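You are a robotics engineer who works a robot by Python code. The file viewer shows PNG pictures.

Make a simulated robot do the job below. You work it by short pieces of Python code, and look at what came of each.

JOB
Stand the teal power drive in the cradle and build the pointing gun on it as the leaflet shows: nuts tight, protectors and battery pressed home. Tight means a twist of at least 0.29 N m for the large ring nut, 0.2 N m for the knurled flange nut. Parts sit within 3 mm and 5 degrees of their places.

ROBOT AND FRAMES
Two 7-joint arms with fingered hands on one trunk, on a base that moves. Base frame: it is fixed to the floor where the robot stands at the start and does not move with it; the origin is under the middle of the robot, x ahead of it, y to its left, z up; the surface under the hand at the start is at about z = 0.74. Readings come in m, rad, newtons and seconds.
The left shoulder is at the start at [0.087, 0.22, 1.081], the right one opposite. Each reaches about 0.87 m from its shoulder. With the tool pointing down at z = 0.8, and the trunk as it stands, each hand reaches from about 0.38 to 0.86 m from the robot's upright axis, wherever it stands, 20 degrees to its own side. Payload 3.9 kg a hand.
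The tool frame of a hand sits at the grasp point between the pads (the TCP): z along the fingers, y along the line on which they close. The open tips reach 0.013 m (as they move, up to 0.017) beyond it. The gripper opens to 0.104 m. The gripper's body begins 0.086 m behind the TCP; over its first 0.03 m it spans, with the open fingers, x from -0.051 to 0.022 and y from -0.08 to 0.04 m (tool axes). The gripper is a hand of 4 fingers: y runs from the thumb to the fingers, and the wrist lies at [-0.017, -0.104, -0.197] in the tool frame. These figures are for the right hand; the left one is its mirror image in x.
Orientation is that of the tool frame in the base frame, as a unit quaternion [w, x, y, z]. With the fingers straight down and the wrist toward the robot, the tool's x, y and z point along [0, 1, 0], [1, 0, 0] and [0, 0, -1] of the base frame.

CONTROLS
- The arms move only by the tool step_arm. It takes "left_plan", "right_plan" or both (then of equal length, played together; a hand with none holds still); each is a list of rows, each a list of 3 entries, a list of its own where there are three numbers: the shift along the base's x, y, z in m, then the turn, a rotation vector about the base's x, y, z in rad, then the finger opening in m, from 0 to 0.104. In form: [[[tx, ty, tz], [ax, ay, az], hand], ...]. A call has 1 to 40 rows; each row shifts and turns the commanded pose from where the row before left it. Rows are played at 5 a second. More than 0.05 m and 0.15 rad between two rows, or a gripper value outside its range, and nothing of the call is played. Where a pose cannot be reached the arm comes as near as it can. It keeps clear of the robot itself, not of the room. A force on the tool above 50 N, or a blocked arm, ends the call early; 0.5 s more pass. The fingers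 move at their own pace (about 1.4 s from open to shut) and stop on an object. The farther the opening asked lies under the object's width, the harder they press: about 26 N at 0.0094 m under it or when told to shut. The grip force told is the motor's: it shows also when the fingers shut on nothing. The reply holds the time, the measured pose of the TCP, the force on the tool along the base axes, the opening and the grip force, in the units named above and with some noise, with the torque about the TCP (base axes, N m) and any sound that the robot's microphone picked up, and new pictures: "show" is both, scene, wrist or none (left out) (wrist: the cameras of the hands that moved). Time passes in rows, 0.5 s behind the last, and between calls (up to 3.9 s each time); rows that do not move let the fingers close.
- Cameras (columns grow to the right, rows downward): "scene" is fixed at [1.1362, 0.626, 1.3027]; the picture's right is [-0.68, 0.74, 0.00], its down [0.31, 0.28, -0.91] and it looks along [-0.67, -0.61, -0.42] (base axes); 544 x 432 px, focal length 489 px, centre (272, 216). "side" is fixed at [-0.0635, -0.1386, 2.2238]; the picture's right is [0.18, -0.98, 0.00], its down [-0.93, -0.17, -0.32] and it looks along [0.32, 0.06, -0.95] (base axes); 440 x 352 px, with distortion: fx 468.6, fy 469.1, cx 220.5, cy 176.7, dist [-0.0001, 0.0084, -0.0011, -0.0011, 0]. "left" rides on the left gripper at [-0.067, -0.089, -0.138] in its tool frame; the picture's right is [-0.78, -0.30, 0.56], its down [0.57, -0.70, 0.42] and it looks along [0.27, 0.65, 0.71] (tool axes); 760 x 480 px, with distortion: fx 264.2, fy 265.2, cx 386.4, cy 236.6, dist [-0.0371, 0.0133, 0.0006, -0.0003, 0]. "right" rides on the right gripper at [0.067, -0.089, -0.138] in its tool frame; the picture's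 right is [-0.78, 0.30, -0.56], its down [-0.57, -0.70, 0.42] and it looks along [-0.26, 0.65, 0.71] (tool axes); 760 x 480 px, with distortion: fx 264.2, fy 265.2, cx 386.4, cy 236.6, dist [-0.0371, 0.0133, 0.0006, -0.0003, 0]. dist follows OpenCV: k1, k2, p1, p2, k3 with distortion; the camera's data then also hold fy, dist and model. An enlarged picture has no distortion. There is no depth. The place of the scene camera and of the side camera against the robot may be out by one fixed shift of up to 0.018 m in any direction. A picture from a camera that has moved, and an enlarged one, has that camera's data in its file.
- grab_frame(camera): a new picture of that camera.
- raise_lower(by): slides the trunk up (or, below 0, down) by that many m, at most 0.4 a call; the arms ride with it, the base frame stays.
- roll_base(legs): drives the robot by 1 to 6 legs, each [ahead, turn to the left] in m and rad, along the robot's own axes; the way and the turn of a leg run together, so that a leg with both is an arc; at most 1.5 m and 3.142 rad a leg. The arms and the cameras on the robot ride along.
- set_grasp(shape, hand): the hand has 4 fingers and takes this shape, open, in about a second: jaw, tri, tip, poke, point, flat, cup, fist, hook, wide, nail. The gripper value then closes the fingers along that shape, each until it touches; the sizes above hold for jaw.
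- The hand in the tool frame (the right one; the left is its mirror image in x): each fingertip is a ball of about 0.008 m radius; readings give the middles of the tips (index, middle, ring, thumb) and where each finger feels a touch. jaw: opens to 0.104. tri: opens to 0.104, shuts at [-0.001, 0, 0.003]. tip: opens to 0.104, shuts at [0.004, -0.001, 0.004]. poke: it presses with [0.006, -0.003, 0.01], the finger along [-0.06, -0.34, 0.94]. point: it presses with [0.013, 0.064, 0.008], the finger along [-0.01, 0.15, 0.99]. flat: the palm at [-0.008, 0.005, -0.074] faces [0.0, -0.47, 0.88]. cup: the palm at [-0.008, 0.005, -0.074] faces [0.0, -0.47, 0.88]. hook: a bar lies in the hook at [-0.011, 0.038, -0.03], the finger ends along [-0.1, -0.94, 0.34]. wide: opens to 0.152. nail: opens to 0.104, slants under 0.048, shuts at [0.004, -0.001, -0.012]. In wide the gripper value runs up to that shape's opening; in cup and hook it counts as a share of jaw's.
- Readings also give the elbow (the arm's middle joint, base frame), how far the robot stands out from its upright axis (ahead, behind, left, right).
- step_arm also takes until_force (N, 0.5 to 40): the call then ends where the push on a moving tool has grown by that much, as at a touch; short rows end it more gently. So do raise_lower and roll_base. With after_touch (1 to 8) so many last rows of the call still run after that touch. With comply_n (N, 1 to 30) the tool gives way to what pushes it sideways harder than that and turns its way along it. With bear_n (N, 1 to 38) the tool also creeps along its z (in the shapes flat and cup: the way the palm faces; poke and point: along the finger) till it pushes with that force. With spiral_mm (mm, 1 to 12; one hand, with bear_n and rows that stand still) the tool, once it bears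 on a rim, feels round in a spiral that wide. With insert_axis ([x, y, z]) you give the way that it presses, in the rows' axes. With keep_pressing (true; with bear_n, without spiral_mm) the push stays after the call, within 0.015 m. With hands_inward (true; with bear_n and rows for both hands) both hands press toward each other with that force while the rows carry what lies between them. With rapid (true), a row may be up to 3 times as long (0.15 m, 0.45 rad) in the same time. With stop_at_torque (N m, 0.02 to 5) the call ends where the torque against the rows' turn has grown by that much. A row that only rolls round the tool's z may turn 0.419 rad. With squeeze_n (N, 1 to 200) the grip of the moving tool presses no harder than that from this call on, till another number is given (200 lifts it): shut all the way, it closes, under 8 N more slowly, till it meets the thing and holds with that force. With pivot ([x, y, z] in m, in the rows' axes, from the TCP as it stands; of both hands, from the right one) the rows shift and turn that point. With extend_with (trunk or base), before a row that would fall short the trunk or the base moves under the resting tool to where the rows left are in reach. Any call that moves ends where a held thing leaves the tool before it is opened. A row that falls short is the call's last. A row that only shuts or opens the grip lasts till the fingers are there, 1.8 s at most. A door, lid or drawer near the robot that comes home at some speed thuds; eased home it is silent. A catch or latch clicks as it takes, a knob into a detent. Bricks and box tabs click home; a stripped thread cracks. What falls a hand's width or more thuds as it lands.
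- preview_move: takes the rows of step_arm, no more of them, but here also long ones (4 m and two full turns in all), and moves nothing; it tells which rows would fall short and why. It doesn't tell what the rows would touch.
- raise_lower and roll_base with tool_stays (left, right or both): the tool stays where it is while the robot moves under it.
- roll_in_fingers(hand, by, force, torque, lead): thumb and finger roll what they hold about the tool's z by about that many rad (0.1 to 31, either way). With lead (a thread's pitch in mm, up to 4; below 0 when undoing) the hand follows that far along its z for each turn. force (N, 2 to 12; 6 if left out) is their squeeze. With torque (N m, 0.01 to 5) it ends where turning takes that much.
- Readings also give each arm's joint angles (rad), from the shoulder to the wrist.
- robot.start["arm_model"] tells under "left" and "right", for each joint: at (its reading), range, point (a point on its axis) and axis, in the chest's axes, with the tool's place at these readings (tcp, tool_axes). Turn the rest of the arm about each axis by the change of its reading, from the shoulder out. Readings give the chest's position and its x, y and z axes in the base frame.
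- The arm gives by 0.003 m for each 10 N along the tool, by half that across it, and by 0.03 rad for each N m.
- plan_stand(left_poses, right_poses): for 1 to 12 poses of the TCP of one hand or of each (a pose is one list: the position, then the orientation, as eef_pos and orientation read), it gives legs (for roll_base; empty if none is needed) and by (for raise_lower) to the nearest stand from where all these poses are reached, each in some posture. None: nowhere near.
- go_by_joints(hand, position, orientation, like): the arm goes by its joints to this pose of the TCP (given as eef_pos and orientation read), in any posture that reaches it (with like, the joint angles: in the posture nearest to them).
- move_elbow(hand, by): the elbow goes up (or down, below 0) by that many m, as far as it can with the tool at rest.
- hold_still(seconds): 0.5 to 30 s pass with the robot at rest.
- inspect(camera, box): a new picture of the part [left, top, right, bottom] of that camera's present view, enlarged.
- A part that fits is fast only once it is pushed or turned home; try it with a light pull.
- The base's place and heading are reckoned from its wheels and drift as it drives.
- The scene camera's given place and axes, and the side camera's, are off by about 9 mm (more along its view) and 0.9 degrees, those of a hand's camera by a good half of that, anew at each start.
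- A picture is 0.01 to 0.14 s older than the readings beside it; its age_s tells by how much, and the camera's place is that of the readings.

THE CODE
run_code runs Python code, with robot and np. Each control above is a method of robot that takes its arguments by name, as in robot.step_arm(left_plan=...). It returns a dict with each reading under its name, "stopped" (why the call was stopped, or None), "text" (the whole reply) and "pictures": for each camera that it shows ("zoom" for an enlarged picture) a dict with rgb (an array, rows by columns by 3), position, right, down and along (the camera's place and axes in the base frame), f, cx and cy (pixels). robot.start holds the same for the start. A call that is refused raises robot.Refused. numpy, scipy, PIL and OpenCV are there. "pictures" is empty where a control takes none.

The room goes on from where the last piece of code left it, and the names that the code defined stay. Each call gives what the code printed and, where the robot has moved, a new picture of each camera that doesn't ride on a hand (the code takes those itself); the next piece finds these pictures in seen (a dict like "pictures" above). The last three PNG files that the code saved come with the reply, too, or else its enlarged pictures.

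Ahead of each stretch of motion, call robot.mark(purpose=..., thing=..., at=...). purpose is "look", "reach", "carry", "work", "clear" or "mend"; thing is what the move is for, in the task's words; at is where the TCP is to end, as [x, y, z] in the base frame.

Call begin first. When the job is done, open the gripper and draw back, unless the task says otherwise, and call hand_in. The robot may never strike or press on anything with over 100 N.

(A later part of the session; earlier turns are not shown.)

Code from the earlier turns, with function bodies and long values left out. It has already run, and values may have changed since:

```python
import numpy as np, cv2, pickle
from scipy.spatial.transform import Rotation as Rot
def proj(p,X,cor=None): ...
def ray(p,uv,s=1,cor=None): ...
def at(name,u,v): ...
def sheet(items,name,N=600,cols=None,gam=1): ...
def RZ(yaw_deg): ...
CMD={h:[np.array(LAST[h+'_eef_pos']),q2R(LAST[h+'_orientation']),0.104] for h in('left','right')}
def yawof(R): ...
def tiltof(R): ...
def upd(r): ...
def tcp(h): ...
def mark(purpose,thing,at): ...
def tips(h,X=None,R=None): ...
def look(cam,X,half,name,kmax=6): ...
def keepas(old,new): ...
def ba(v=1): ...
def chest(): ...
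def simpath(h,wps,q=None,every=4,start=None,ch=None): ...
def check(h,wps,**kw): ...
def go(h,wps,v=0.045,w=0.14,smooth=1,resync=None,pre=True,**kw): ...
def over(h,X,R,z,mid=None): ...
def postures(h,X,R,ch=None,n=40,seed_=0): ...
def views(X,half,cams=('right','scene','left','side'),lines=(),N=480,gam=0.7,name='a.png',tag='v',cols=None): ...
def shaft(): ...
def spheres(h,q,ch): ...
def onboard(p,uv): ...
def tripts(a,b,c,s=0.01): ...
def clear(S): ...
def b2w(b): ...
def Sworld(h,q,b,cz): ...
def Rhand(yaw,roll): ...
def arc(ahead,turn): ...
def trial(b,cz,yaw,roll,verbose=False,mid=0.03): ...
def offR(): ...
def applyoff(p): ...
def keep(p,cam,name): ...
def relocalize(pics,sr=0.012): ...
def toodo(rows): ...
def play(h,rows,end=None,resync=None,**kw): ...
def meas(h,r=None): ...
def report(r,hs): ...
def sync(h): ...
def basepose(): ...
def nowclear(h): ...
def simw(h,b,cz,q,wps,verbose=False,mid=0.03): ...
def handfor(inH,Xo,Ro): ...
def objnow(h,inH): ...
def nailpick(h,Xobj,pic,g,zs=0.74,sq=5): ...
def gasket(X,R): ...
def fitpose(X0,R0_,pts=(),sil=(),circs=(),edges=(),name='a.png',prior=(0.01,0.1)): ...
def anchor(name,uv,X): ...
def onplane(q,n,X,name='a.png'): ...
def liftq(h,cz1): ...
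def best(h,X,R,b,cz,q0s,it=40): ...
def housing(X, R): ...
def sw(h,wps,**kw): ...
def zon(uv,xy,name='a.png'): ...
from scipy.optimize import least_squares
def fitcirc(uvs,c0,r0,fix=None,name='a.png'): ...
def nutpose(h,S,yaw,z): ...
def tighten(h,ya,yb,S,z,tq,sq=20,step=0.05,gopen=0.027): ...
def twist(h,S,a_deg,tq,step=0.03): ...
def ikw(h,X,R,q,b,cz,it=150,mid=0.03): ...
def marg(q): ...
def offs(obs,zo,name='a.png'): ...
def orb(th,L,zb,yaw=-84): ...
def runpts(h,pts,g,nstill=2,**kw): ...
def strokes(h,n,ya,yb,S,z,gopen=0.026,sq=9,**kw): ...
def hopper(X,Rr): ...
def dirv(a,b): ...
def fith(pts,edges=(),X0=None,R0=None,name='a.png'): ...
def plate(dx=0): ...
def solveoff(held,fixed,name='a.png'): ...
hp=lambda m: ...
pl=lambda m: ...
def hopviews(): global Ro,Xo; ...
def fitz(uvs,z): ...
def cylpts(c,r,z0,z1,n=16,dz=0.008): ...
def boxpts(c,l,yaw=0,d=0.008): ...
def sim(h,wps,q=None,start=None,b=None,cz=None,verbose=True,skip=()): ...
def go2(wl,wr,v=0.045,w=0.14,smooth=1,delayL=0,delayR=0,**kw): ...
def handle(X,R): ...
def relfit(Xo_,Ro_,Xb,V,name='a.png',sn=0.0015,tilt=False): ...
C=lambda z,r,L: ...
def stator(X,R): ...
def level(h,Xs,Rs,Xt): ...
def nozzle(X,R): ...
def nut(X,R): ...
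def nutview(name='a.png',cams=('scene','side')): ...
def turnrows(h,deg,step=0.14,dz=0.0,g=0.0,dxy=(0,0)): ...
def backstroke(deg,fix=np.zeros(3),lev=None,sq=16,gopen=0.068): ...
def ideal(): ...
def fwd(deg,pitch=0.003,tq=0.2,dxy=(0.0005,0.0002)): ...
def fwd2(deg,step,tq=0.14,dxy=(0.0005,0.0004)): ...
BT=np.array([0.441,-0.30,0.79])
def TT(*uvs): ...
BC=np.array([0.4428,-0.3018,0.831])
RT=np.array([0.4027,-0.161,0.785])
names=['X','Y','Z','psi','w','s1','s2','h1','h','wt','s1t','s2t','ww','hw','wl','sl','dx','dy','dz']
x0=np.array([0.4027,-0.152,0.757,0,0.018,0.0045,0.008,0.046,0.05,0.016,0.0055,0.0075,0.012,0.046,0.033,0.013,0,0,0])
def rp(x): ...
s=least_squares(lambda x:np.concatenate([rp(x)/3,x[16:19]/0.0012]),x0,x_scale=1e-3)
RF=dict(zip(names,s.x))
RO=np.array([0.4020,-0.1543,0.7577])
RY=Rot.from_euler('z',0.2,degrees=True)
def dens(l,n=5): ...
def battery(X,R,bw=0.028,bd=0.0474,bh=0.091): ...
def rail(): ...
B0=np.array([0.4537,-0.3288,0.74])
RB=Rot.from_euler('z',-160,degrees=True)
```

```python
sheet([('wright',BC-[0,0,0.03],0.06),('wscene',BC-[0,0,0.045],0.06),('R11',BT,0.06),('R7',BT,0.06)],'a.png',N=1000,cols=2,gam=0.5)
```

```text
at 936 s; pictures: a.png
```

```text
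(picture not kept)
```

```python
k_=2000/1932
bn=['X','Y','psi','bw','y0','y1','bh','rho','sw','sh','ya','yb','za','zb','lg']
xb0=np.array([0.4537,-0.3288,np.radians(-160),0.028,-0.008,-0.05,0.09,0.003,0.028,0.0755,-0.021,-0.035,0.013,0.077,0.0104]+[0]*9)
def ry_(uv,k=1,name='a.png'): P,q=at(name,uv[0]*k,uv[1]*k); t,d=ray(P,q); return t,d[0]
def bfeat(D):
    bw,y0,y1,bh,rho,sw,sh,ya,yb,za,zb,lg=[D[k] for k in bn[3:]]; e=rho; le=bw+0.0002
    F={'l+ta':(le,ya,zb),'l+tb':(le,yb,zb),'l+ba':(le,ya,za),'l+bb':(le,yb,za),'l-ta':(-le,ya,zb),'l-tb':(-le,yb,zb),'l-ba':(-le,ya,za),'l-bb':(-le,yb,za),
       's+t':(sw,0,sh),'s-t':(-sw,0,sh),'s+b':(sw,0,0),'s-b':(-sw,0,0),'g+':(lg,0,0),'g-':(-lg,0,0)}
    E={'top-x':((-bw+e,0,bh-e),(0,1,0)),'top+x':((bw-e,0,bh-e),(0,1,0)),'bot-x':((-bw+e,0,e),(0,1,0)),'bot+x':((bw-e,0,e),(0,1,0)),
       'topF':((0,y0-e,bh-e),(1,0,0)),'topB':((0,y1+e,bh-e),(1,0,0)),'botB':((0,y1+e,e),(1,0,0)),
       'vB-':((-bw+e,y1+e,0),(0,0,1)),'vB+':((bw-e,y1+e,0),(0,0,1)),'vF-':((-bw+e,y0-e,0),(0,0,1)),'vF+':((bw-e,y0-e,0),(0,0,1))}
    return F,E,rho
def bres(X,R,D,obs):
    F,E,rho=bfeat(D); o=[]
    for k,(t,d) in obs:
        if k in F: w=X+R.apply(F[k])-t; o+=list(w-d*(w@d))
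        else: m,a=E[k]; n=np.cross(R.apply(a),d); o.append(abs((X+R.apply(m)-t)@n)/np.linalg.norm(n)-rho)
    return o
VB=[[('l+tb',(390,632)),('l+ta',(488,689)),('l+bb',(207,716)),('l+ba',(293,762)),('s+b',(391,842)),('s-t',(804,358)),('top-x',(600,154)),('top-x',(750,257)),('botB',(240,398)),('botB',(120,605)),('vB-',(480,172)),('vB-',(320,305)),('bot+x',(130,703)),('bot+x',(280,782))],
    [('l-ta',(1233,346)),('l-tb',(1335,361)),('l-ba',(1285,798)),('l-bb',(1381,815)),('s-t',(1081,315)),('s-b',(1146,877)),('topF',(1200,176)),('topF',(1340,85)),('top+x',(1450,63)),('top+x',(1600,84)),('vB+',(1678,180)),('vB+',(1718,680)),('botB',(1560,876)),('botB',(1690,778)),('bot-x',(1260,888)),('bot-x',(1450,919))],
    [('l+tb',(350,1530)),('l+ta',(491,1567)),('l+bb',(347,1747)),('l+ba',(469,1775)),('s+t',(714,1617)),('s-t',(864,1245)),('s+b',(656,1854)),('top-x',(480,1045)),('top-x',(730,1132)),('topB',(370,1078)),('topB',(230,1345)),('vB+',(200,1500)),('vB+',(218,1700))],
    [('l+tb',(1340,1355)),('l+ta',(1364,1476)),('l+bb',(1130,1512)),('l+ba',(1152,1628)),('s+t',(1395,1668)),('s-t',(1824,1608)),('s+b',(1146,1823)),('s-b',(1535,1770)),('g+',(1275,1805)),('g-',(1425,1782))]]
VR=[[(k,ry_(uv,k_)) for k,uv in v] for v in VB]
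def rb(x):
    D=dict(zip(bn,x)); R=Rot.from_euler('z',x[2]); X=np.array([x[0],x[1],0.74]); sh=[x[15:18],np.zeros(3),x[18:21],x[21:24]]
    return np.array(sum([bres(X+s_,R,D,v) for s_,v in zip(sh,VR)],[]))
s=least_squares(lambda x:np.concatenate([rb(x)/0.0003,x[15:]/0.0015]),xb0,x_scale=1e-3,loss='soft_l1',f_scale=2)
BD=dict(zip(bn,s.x)); print({k:round(float(v)*(1e3 if k!='psi' else 57.296),2) for k,v in BD.items()},(s.x[15:]*1e3).round(1)); print((rb(s.x)*1e3).round(1))
```

```text
{'X': 454.23, 'Y': -329.89, 'psi': -159.97, 'bw': 28.99, 'y0': -8.42, 'y1': -50.93, 'bh': 91.38, 'rho': 3.77, 'sw': 28.47, 'sh': 76.13, 'ya': -22.2, 'yb': -35.99, 'za': 14.81, 'zb': 75.86, 'lg': 10.89} [ 0.9  1.9 -0.3 -1.1  0.9  0.   0.3  1.3  0.1]
[-0.2  0.1 -0.1  0.1 -0.6  0.2 -0.2  0.3 -0.1 -0.  -0.2  0.  -0.  -0.  -0.  -0.3 -0.2 -0.2  0.  -0.1  0.2  0.2 -0.3 -0.4  0.2  0.2 -0.2  0.1  0.1  0.2 -0.2
  0.1 -0.   0.1 -0.2 -0.   0.1 -0.1 -0.   0.1 -0.1 -0.2  0.2 -0.1  0.  -0.  -0.   0.1  0.4 -0.3 -0.1  0.5  0.  -0.3 -0.1  0.  -0.   0.  -0.3 -0.1  0.1  0.2
  0.1  0.2 -0.2  0.  -0.2 -0.5 -0.2  0.1  0.3  0.1 -0.   0.3  0.  -0.   0.1  0.2 -0.3  0.  -0.1 -0.3 -0.1 -0.2 -0.7  0.5 -0.1  1.  -0.5  0.1  0.1  0.6  0.3
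  0.4  0.9  0.5  0.1 -0.2 -0.  -0.1 -0.3 -0.1  0.2  0.2  0.2 -0.3 -0.3 -0.2 -0.2 -0.4 -0.3]
at 936 s; pictures: none, as the robot has not moved
```

```python
B0=np.array([BD['X'],BD['Y'],0.74]); RB=Rot.from_euler('z',BD['psi'])
def battery(X,R):
    bw,y0,y1,bh,rho,sw,sh,ya,yb,za,zb,lg=[BD[k] for k in bn[3:]]; L=[]
    for z in (0,bh): L.append(np.array([[-bw,y0,z],[bw,y0,z],[bw,y1,z],[-bw,y1,z],[-bw,y0,z]]))
    for s_ in(-1,1):
        L.append(np.array([[s_*bw,y1,0],[s_*bw,y1,bh]])); L.append(np.array([[s_*sw,-0.0074,0],[s_*sw,0,0],[s_*sw,0,sh],[s_*sw,-0.0074,sh]]))
        L.append(np.array([[s_*sw,0,0],[s_*lg,0,0],[s_*lg,0,0.0635]])); L.append(np.array([[s_*bw,ya,za],[s_*bw,yb,za],[s_*bw,yb,zb],[s_*bw,ya,zb],[s_*bw,ya,za]]))
    L.append(np.array([[-sw,0,sh],[sw,0,sh]]))
    return [X+R.apply(dens(l)) for l in L]
Pg=np.array([0.4455,-0.3021,0.815]); Rg=RZ(20.5)
mark('reach','battery',Pg)
r=go('right',[(Pg+[0,0,0.033],Rg,0.078,0.02),(Pg+[0,0,0.008],Rg,0.076,0.013),(Pg,Rg,0.072,0.008)],smooth=0,pre=False,until_force=3)
print(tips('right'))
r=play('right',[[[0,0,0],[0,0,0],0.0]],squeeze_n=10)
r=play('right',[[[0,0,0],[0,0,0],0.0]]*3,squeeze_n=26)
print(tips('right'))
views(BC-[0,0,0.04],0.065,cams=('right','scene'),lines=battery(B0,RB),N=800,gam=0.5)
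```

```text
right t 938.3 pos [ 0.446  -0.3022  0.8142] yaw 19.7 tilt [0.2 0. ] -cmd [ 0.5 -0.1 -0.8] F [0.3, 0.3, 0.0] T [-0.01, 0.01, 0.0] open 0.0729 grip 0.1 q [ 1.52  1.25 -1.98  1.99  0.9  -0.36  0.88]
[[ 0.4833 -0.2781  0.8106]
 [ 0.49   -0.2976  0.8116]
 [ 0.4492 -0.3335  0.8692]
 [ 0.403  -0.3182  0.8117]]
right t 939.6 pos [ 0.4458 -0.3023  0.8145] yaw 19.8 tilt [0.2 0. ] -cmd [ 0.3 -0.2 -0.5] F [1.3, 0.6, -0.2] T [0.02, 0.0, 0.0] open 0.0537 grip 10.6 q [ 1.53  1.25 -1.98  1.99  0.9  -0.36  0.88]
    right_mean force: [0.18, 0.38, -0.03] | right_touch: [[0.0104, 0.0284, 0.0037], [-0.0107, 0.0279, 0.0029], -, [-0.0004, -0.029, 0.0026]]
right t 940.3 pos [ 0.4455 -0.3024  0.8142] yaw 19.7 tilt [0.2 0. ] -cmd [-0.  -0.3 -0.8] F [0.2, 0.9, -0.5] T [-0.02, 0.1, -0.03] open 0.0481 grip 26.4 q [ 1.52  1.25 -1.98  1.99  0.9  -0.36  0.88]
    right_mean force: [-0.05, 1.15, -0.05] | right_touch: [[0.0098, 0.0291, 0.0042], [-0.0107, 0.0292, 0.0041], -, [-0.0002, -0.0296, 0.0024]]
[[ 0.4725 -0.2825  0.8116]
 [ 0.4802 -0.3019  0.8112]
 [ 0.4484 -0.3337  0.8773]
 [ 0.4134 -0.3143  0.8126]]
at 940 s; pictures: scene, side, a.png
```

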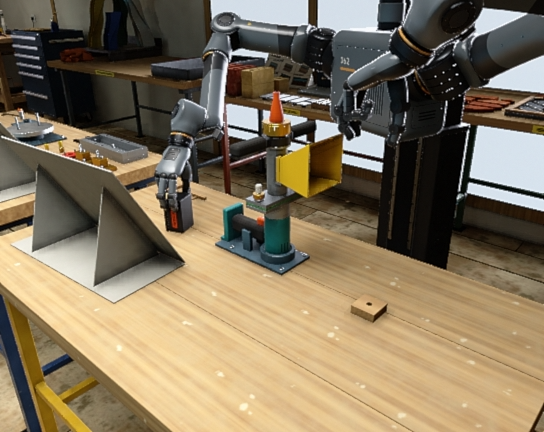

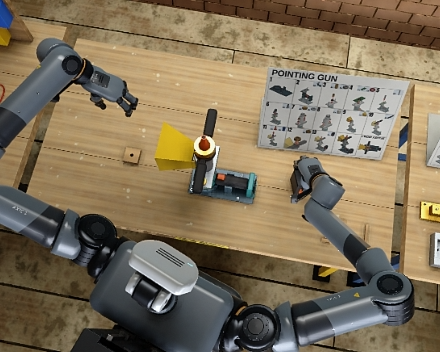

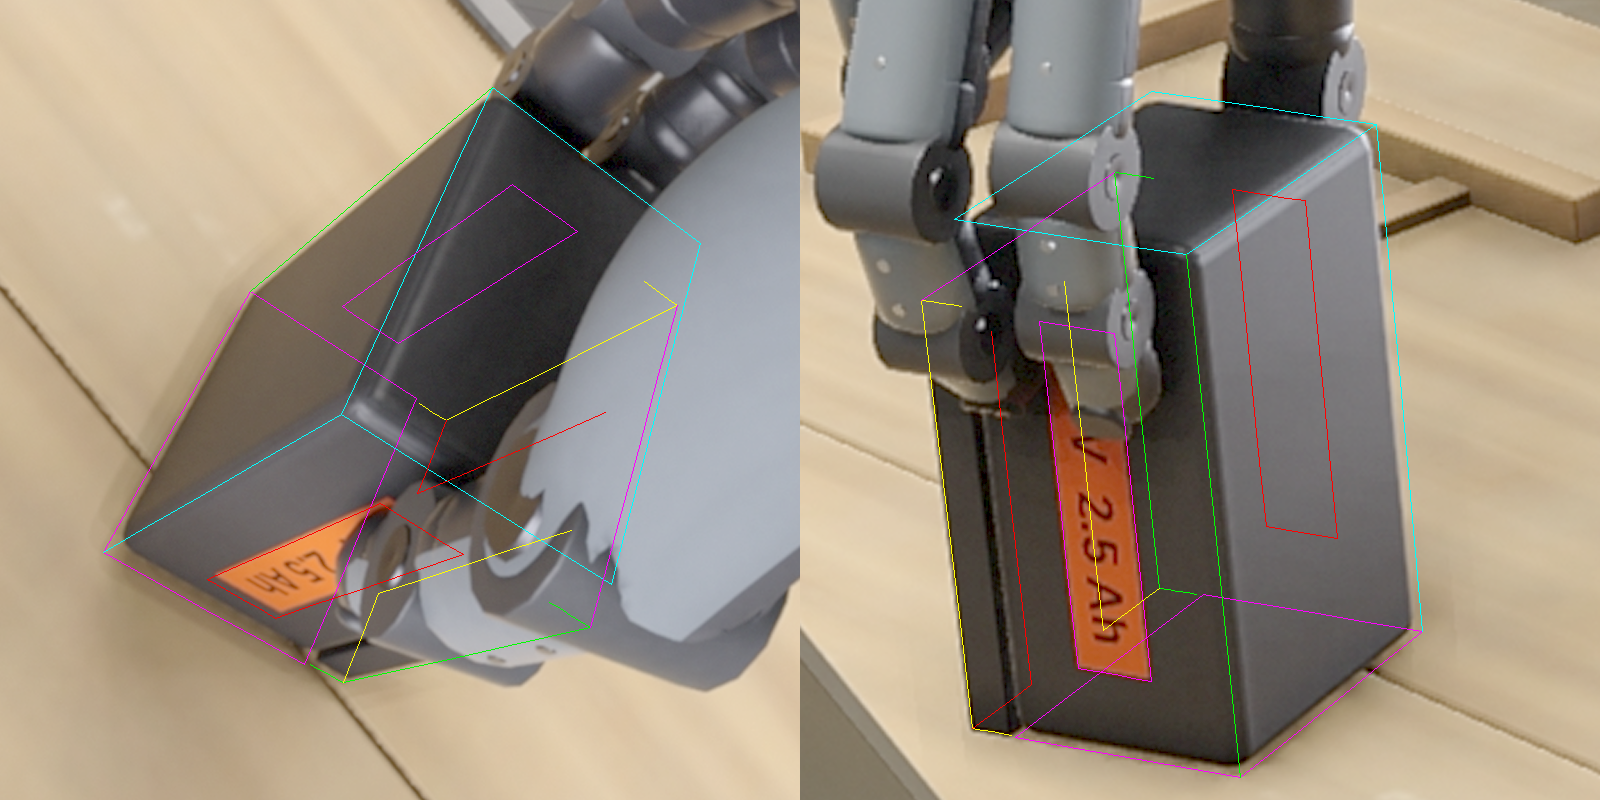

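```python
Xh,Rh=tcp('right'); Bs=B0+[0.0006,0.0012,0]
BinH=(Rh.inv().apply(Bs-Xh),Rh.inv()*RB)
BTg=RO+RY.apply([0,-0.0007,0])
Pt,Rt=handfor(BinH,BTg+[0,-0.004,0.08],RY); print(Pt,yawof(Rt),tiltof(Rt))
Pc,Rc,_=CMD['right']
dR=lambda d: Rot.from_euler('z',d,degrees=True)*Rc
Rt=dR(160.3+0.0)*Rot.identity()
print(yawof(Rt),tiltof(Rt))
WR=[(Pc+[0,0,0.015],Rc,0.0,0.008),(np.array([0.44,-0.29,0.875]),dR(35),0.0),(np.array([0.425,-0.26,0.915]),dR(100),0.0),(np.array([0.405,-0.205,0.925]),Rt,0.0),(Pt+[0,-0.004,0.005],Rt,0.0,0.012),(Pt,Rt,0.0,0.004)]
sim('right',WR); print(check('right',WR+[(Pt-[0,0,0.085],Rt,0.0)]))
```

```text
[ 0.4025 -0.1864  0.9127] 179.89702432636906 [-0.1661  0.03  ]
-179.20000000000002 [0. 0.]
[ 0.446 -0.302  0.83 ] 20 e0.0000 dq0.11 [ 1.54  1.27 -1.95  2.01  1.01 -0.39  0.78] {}
[ 0.44  -0.29   0.875] 55 e0.0000 dq0.22 [ 1.33  1.26 -1.41  1.85  1.97 -0.77 -0.59] {}
[ 0.425 -0.26   0.915] 121 e0.0000 dq0.09 [ 1.24  0.86 -1.02  1.44  2.1  -1.68 -1.54] {}
[ 0.405 -0.205  0.925] -179 e0.0000 dq0.06 [ 1.61  0.65 -1.44  1.42  2.18 -1.92 -2.32] {}
[ 0.402 -0.19   0.918] -179 e0.0000 dq0.03 [ 1.61  0.63 -1.45  1.43  2.19 -1.89 -2.31] {}
[ 0.402 -0.186  0.913] -179 e0.0000 dq0.01 [ 1.61  0.61 -1.46  1.42  2.19 -1.88 -2.31] {}
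True
at 940 s; pictures: scene, side
```

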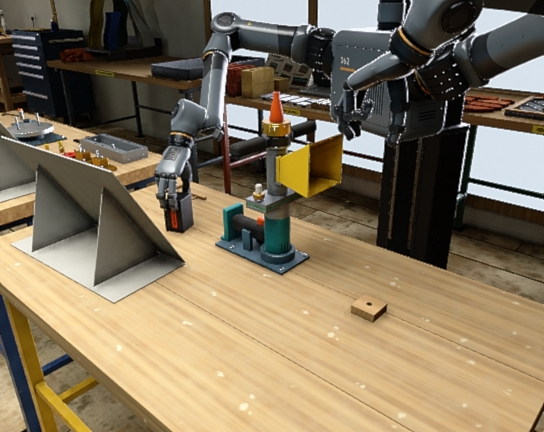

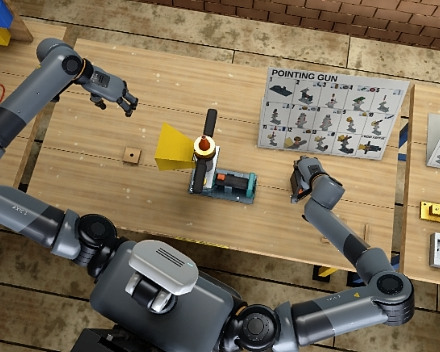

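```python
mark('carry','battery',Pt)
r=go('right',WR,w=0.125,pre=False)
Xo,Ro=objnow('right',BinH); print((Xo-BTg)*1e3,Ro.as_euler('xyz',degrees=True))
look('right',Xo+[0,-0.02,0.03],0.075,'vright'); look('scene',Xo+[0,-0.02,0.03],0.07,'vscene'); look('side',Xo+[0,-0.01,0.0],0.07,'vside'); look('left',Xo+[0,-0.01,0.03],0.07,'vleft')
LL=battery(Xo,Ro)+rail()
sheet([('vright',Xo+[0,-0.02,0.02],0.07,LL),('vscene',Xo+[0,-0.02,0.03],0.065,LL),('vside',Xo+[0,-0.01,0],0.07,LL),('vleft',Xo+[0,-0.01,0.03],0.07,LL)],'a.png',N=900,cols=2,gam=0.5)
```

```text
right t 946.8 pos [ 0.4039 -0.1879  0.9121] yaw -180.0 tilt [-0.2 -0.1] -cmd [ 1.4 -1.5 -0.6] F [-0.5, -0.1, -4.7] T [0.04, 0.02, 0.02] open 0.046 grip 25.7 q [ 1.61  0.61 -1.46  1.42  2.19 -1.88 -2.3 ]
    right_touch: [[0.01, 0.0284, 0.0048], [-0.0108, 0.0293, 0.0031], -, [-0.0008, -0.0304, 0.0026]]
[ 1.3861 -5.8131 79.3351] [-0.1322  0.0347  0.3244]
at 947 s; pictures: scene, side, a.png
```

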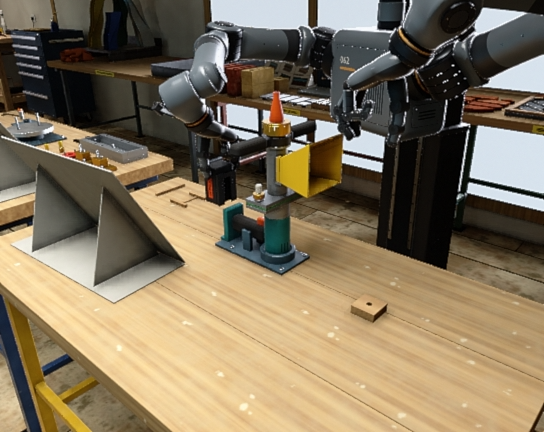

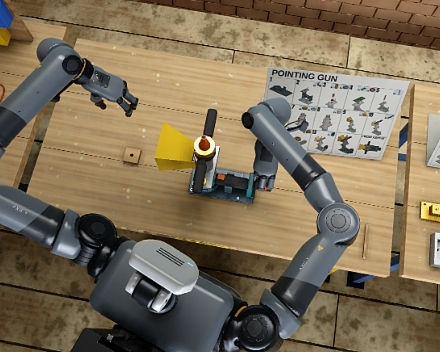

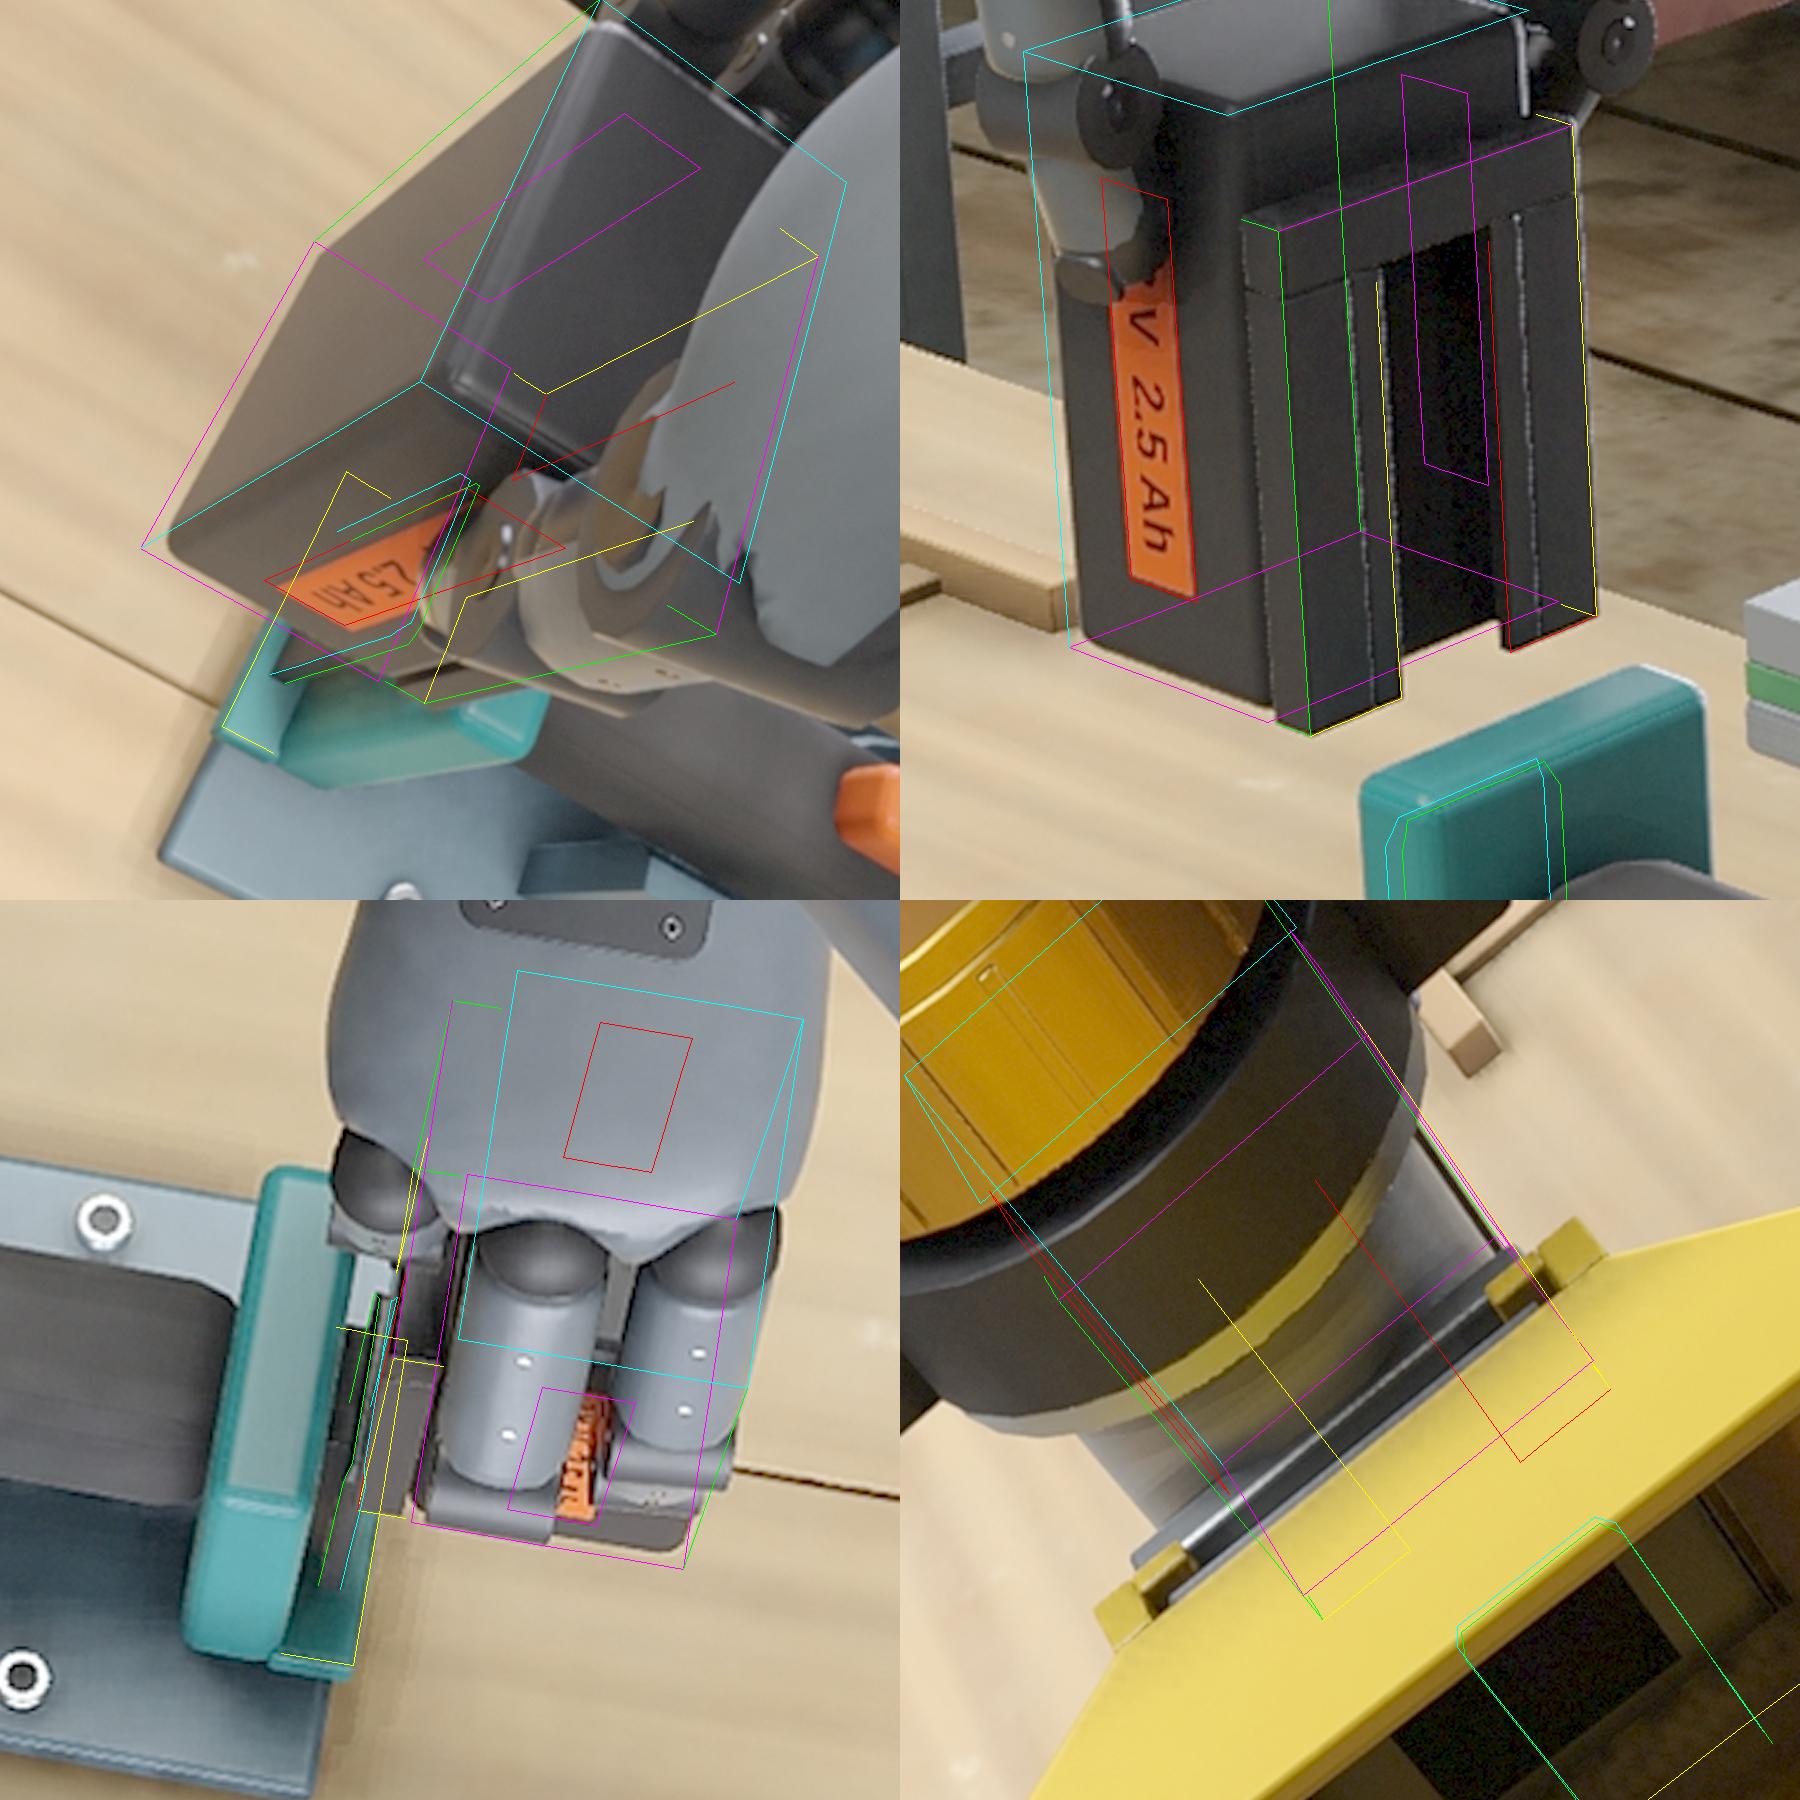

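```python
Pc,Rc,_=CMD['right']
P1=Pc+[-0.0008,0.0025,-0.008]; P2=P1+[-0.0003,0.0018,-0.0065]
mark('carry','battery',P2)
r=go('right',[(P1,Rc,0.0,0.003),(P2,Rc,0.0,0.0015)],smooth=0,pre=False,until_force=3)
def batviews():
    global Xo,Ro
    Xo,Ro=objnow('right',BinH); print((Xo-BTg)*1e3,Ro.as_euler('xyz',degrees=True))
    a=Xo+[0.028,0,0.0]; b=Xo+[-0.02,-0.003,0.0]
    look('right',a,0.035,'vright'); look('scene',Xo+[0.01,0,0.012],0.04,'vscene'); look('side',b,0.03,'vside')
    LL=battery(Xo,Ro)+rail()
    sheet([('vright',a,0.03,LL),('vscene',Xo+[0.01,0,0.012],0.035,LL),('vside',b,0.03,LL),('vright',a,0.03),('vscene',Xo+[0.01,0,0.012],0.035),('vside',b,0.03)],'a.png',N=640,cols=3,gam=0.45)
batviews()
```

```text
right t 948.7 pos [ 0.4019 -0.1812  0.8978] yaw 179.9 tilt [-0.1 -0.2] -cmd [ 0.5  0.9 -0.4] F [0.2, -0.3, -4.2] T [-0.05, 0.01, -0.03] open 0.0459 grip 26.0 q [ 1.59  0.6  -1.47  1.42  2.18 -1.85 -2.29]
    right_touch: [[0.0096, 0.0281, 0.004], [-0.0111, 0.0283, 0.0039], -, [-0.0007, -0.03, 0.003]]
[-0.1663  0.5293 65.8164] [-0.1955 -0.0387  0.2084]
at 949 s; pictures: scene, side, a.png
```

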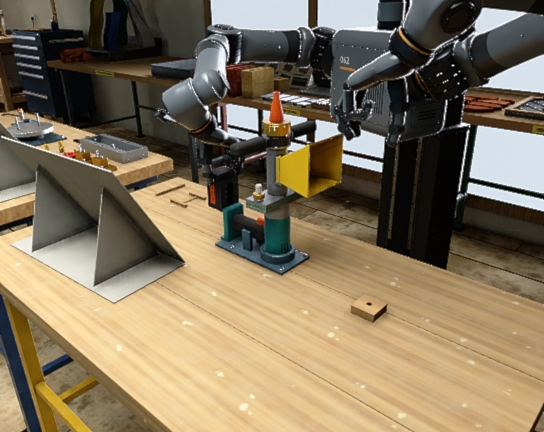

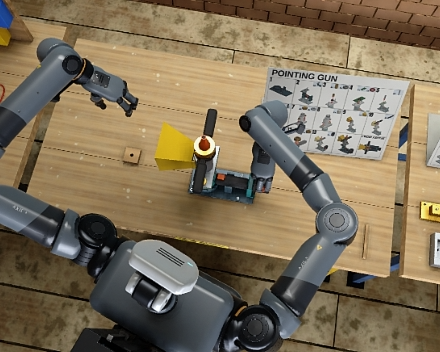

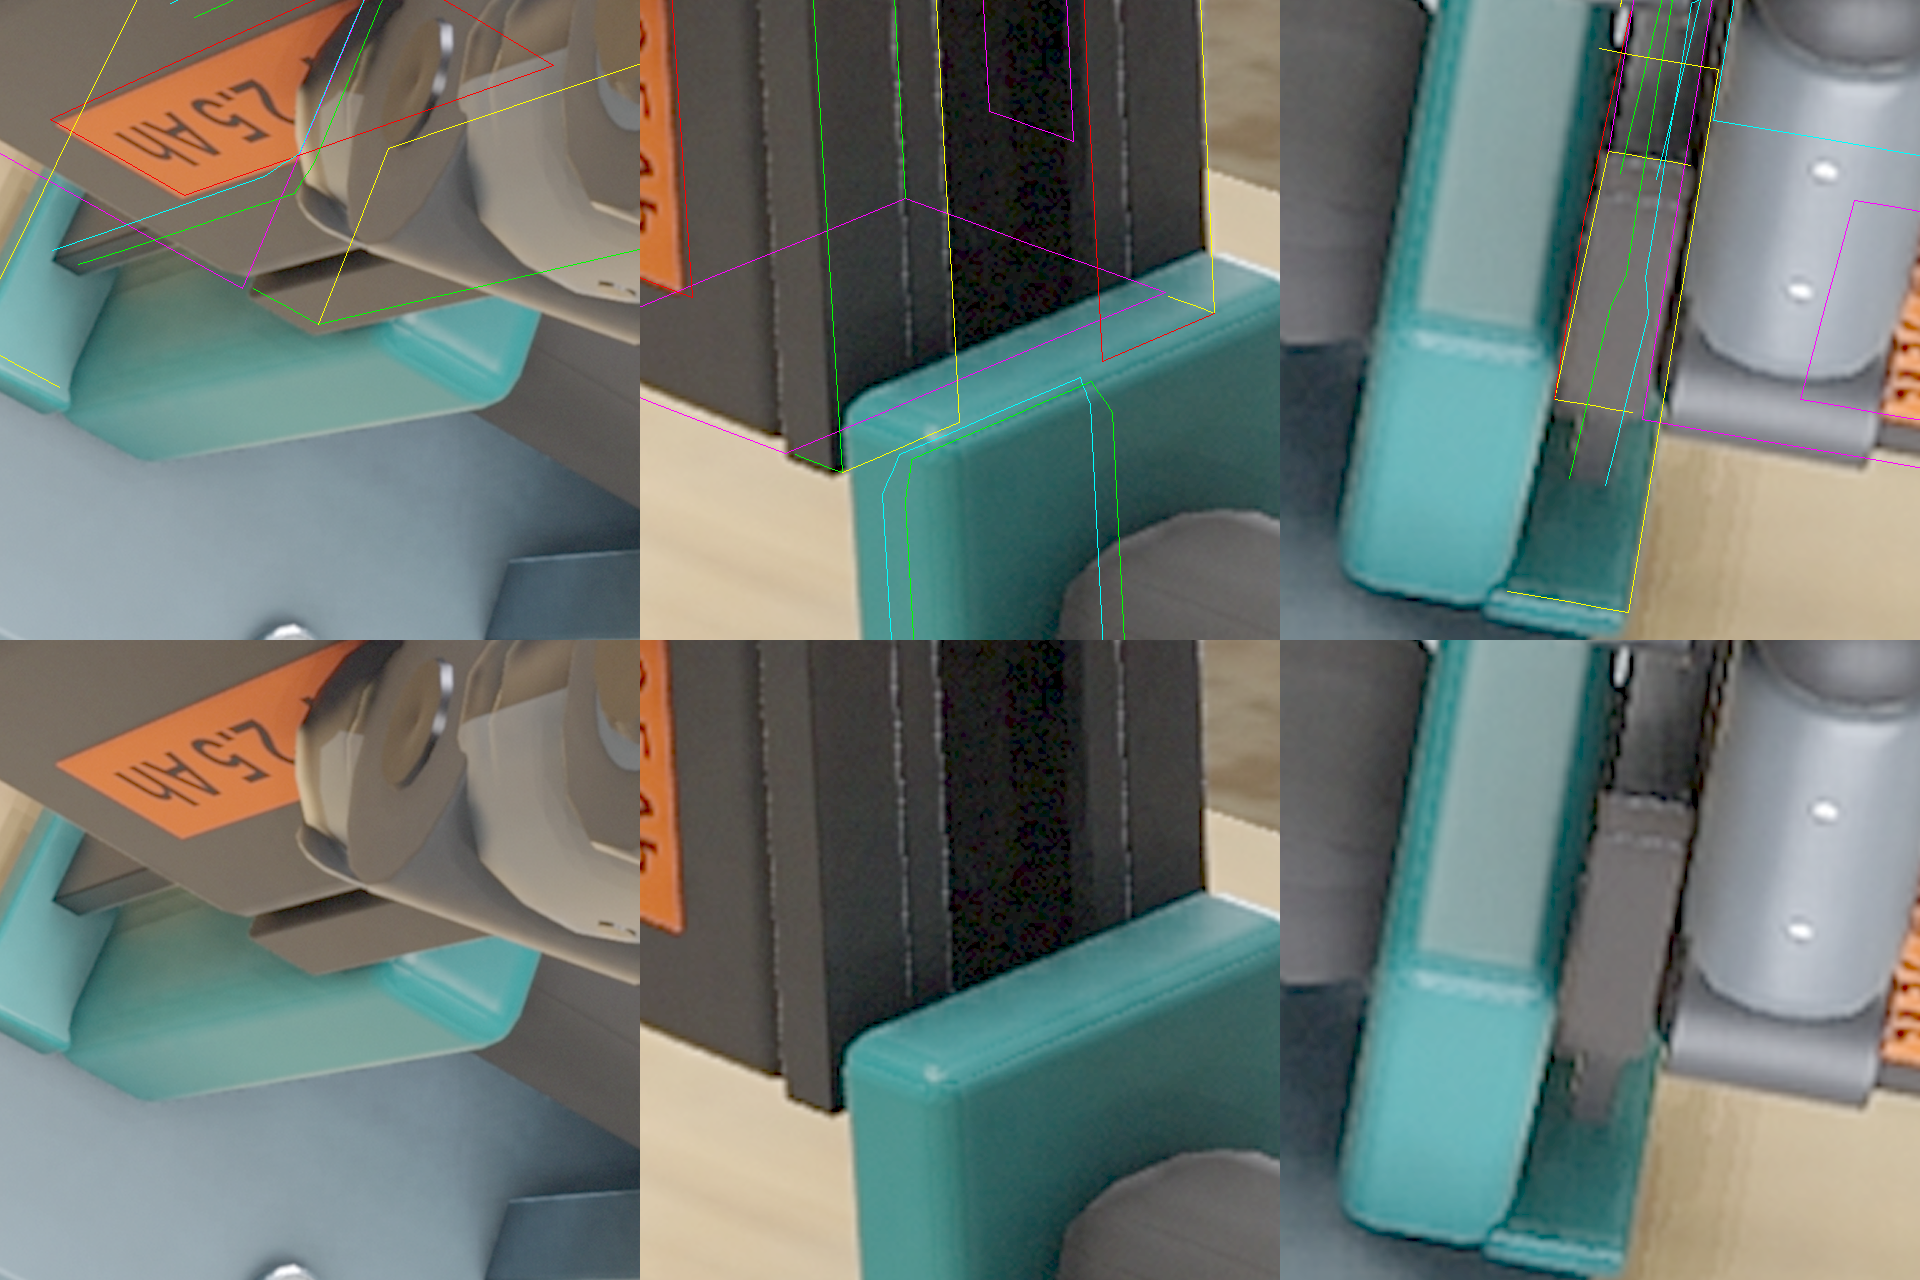

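```python
Pc,Rc,_=CMD['right']
P1=Pc+[0,0,-0.016]
mark('carry','battery',P1)
r=go('right',[(P1,Rc,0.0,0.0012)],smooth=0,pre=False,until_force=4)
batviews()
```

```text
right t 951.9 pos [ 0.4017 -0.1828  0.8825] yaw 179.9 tilt [-0.2 -0.1] -cmd [ 0.3 -0.8  0.3] F [0.5, -1.2, -3.4] T [0.03, -0.07, -0.07] open 0.0457 grip 25.7 q [ 1.59  0.58 -1.5   1.41  2.17 -1.82 -2.31]
    right_touch: [[0.0105, 0.0282, 0.0038], [-0.0112, 0.0277, 0.0032], -, [-0.0007, -0.0301, 0.0026]]
[-1.3368 -0.5046 49.7641] [-0.143   0.0005  0.225 ]
at 952 s; pictures: scene, side, a.png
```

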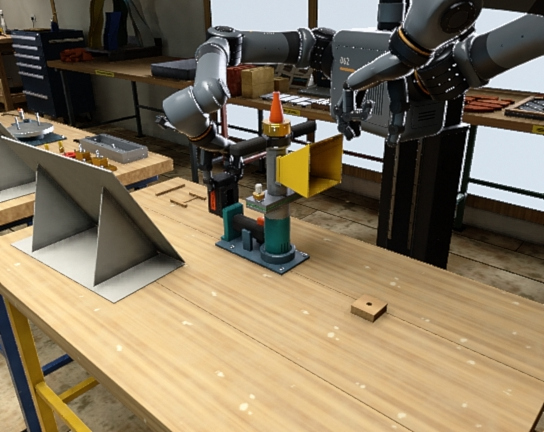

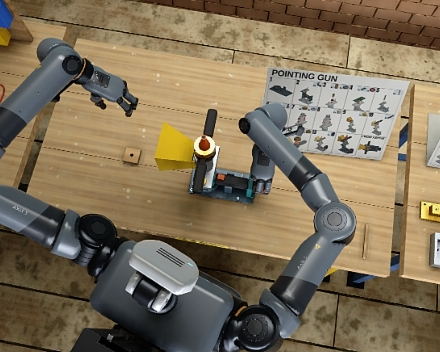

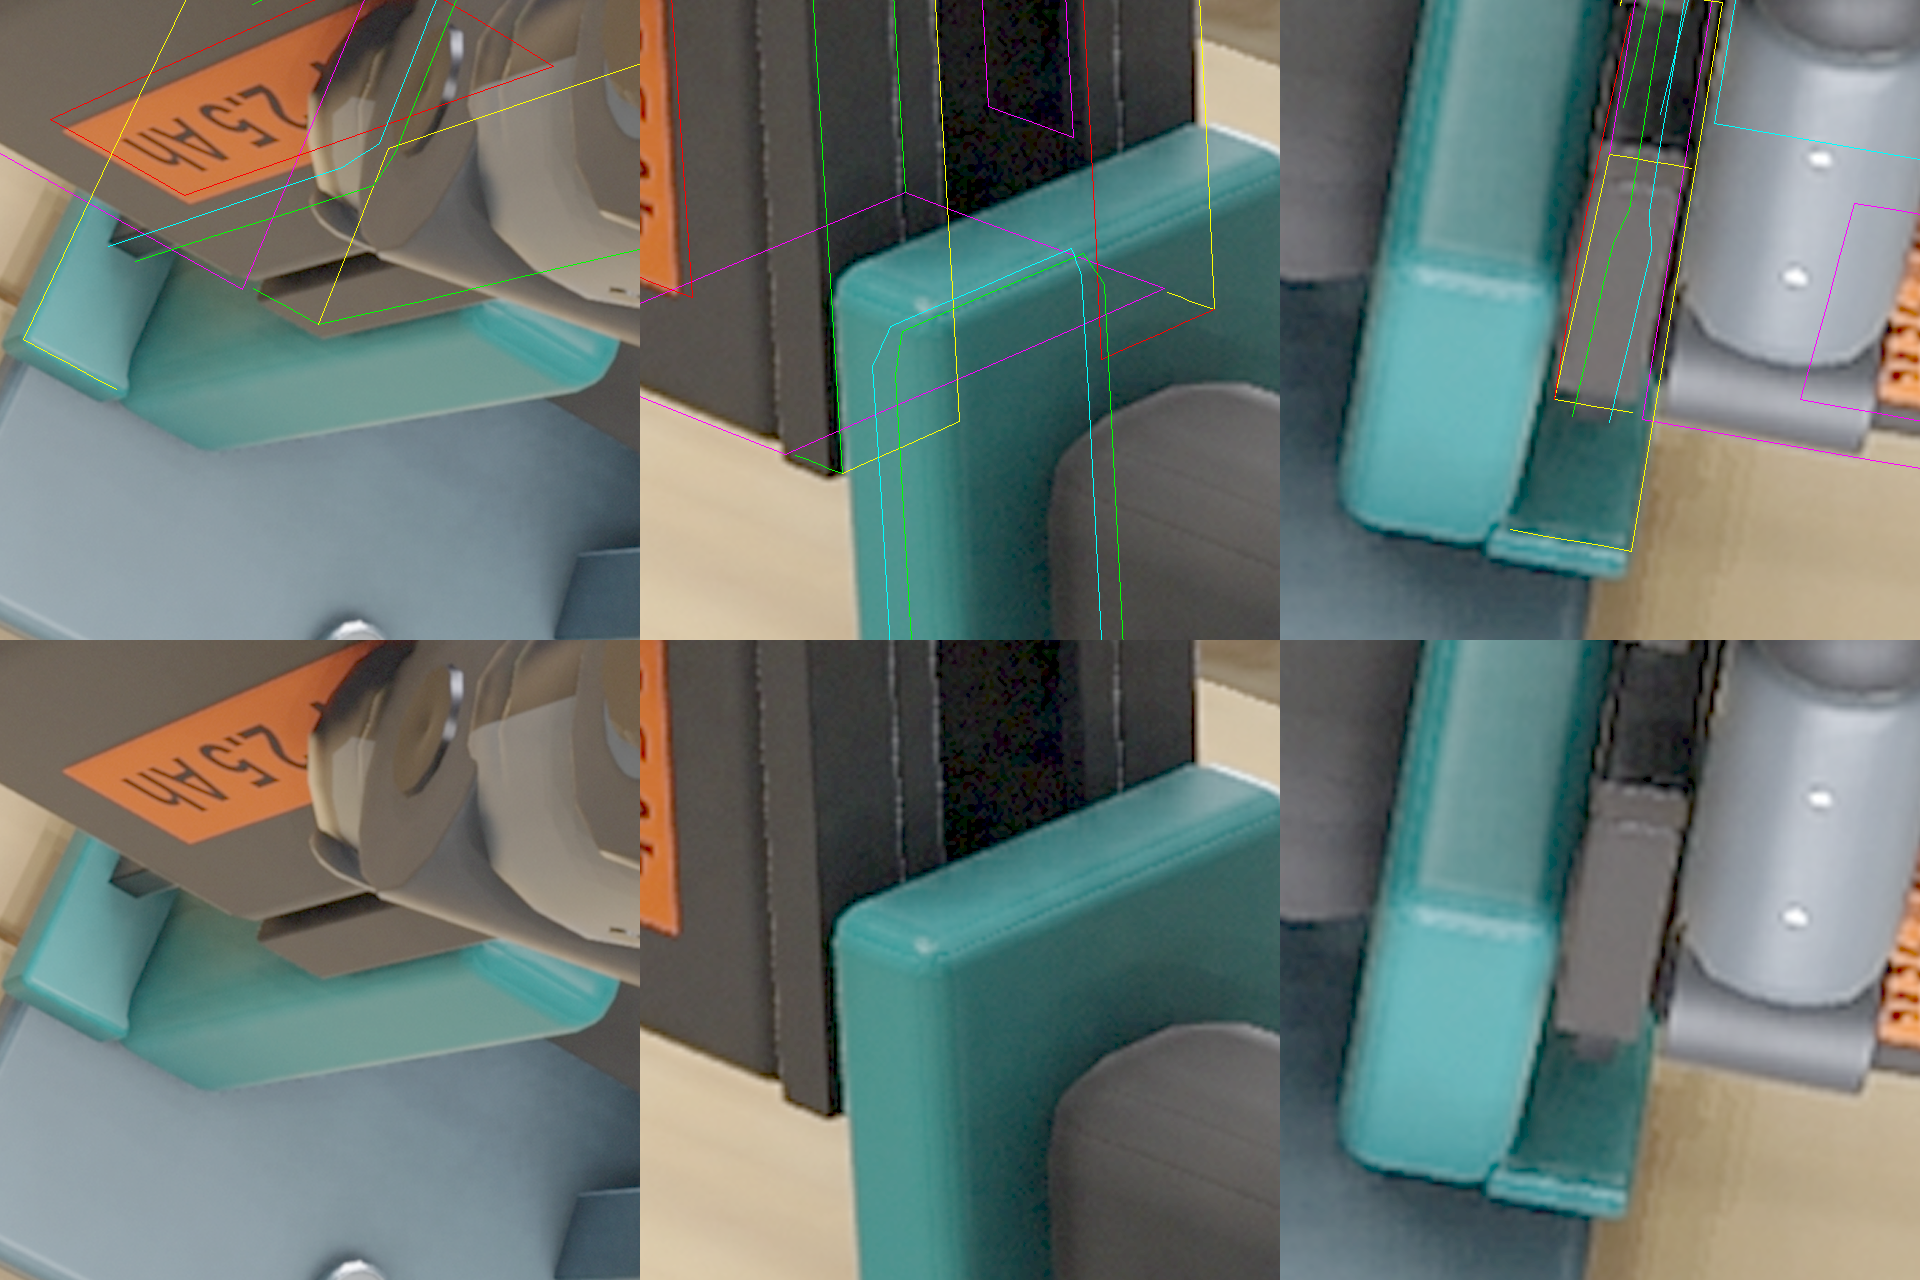

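```python
Pc,Rc,_=CMD['right']
P1=Pc+[0.0002,-0.0003,-0.04]; P2=P1+[0,0,-0.012]
mark('carry','battery',P2)
r=go('right',[(P1,Rc,0.0,0.003),(P2,Rc,0.0,0.001)],smooth=0,pre=False,until_force=7)
print(r.get('heard'))
batviews()
```

```text
right t 957.4 pos [ 0.4018 -0.1835  0.8313] yaw 179.9 tilt [-0.2 -0.1] -cmd [ 0.2 -1.1  1.1] F [-0.4, -1.4, 1.6] T [0.02, 0.07, 0.01] open 0.0457 grip 26.2 q [ 1.5   0.53 -1.52  1.36  2.09 -1.78 -2.34]
    right_touch: [[0.0102, 0.028, 0.0042], [-0.0111, 0.028, 0.0045], -, [-0.0001, -0.0299, 0.0034]]
None
[-0.9712 -0.7789 -1.2125] [-0.1636  0.0375  0.2239]
at 957 s; pictures: scene, side, a.png
```

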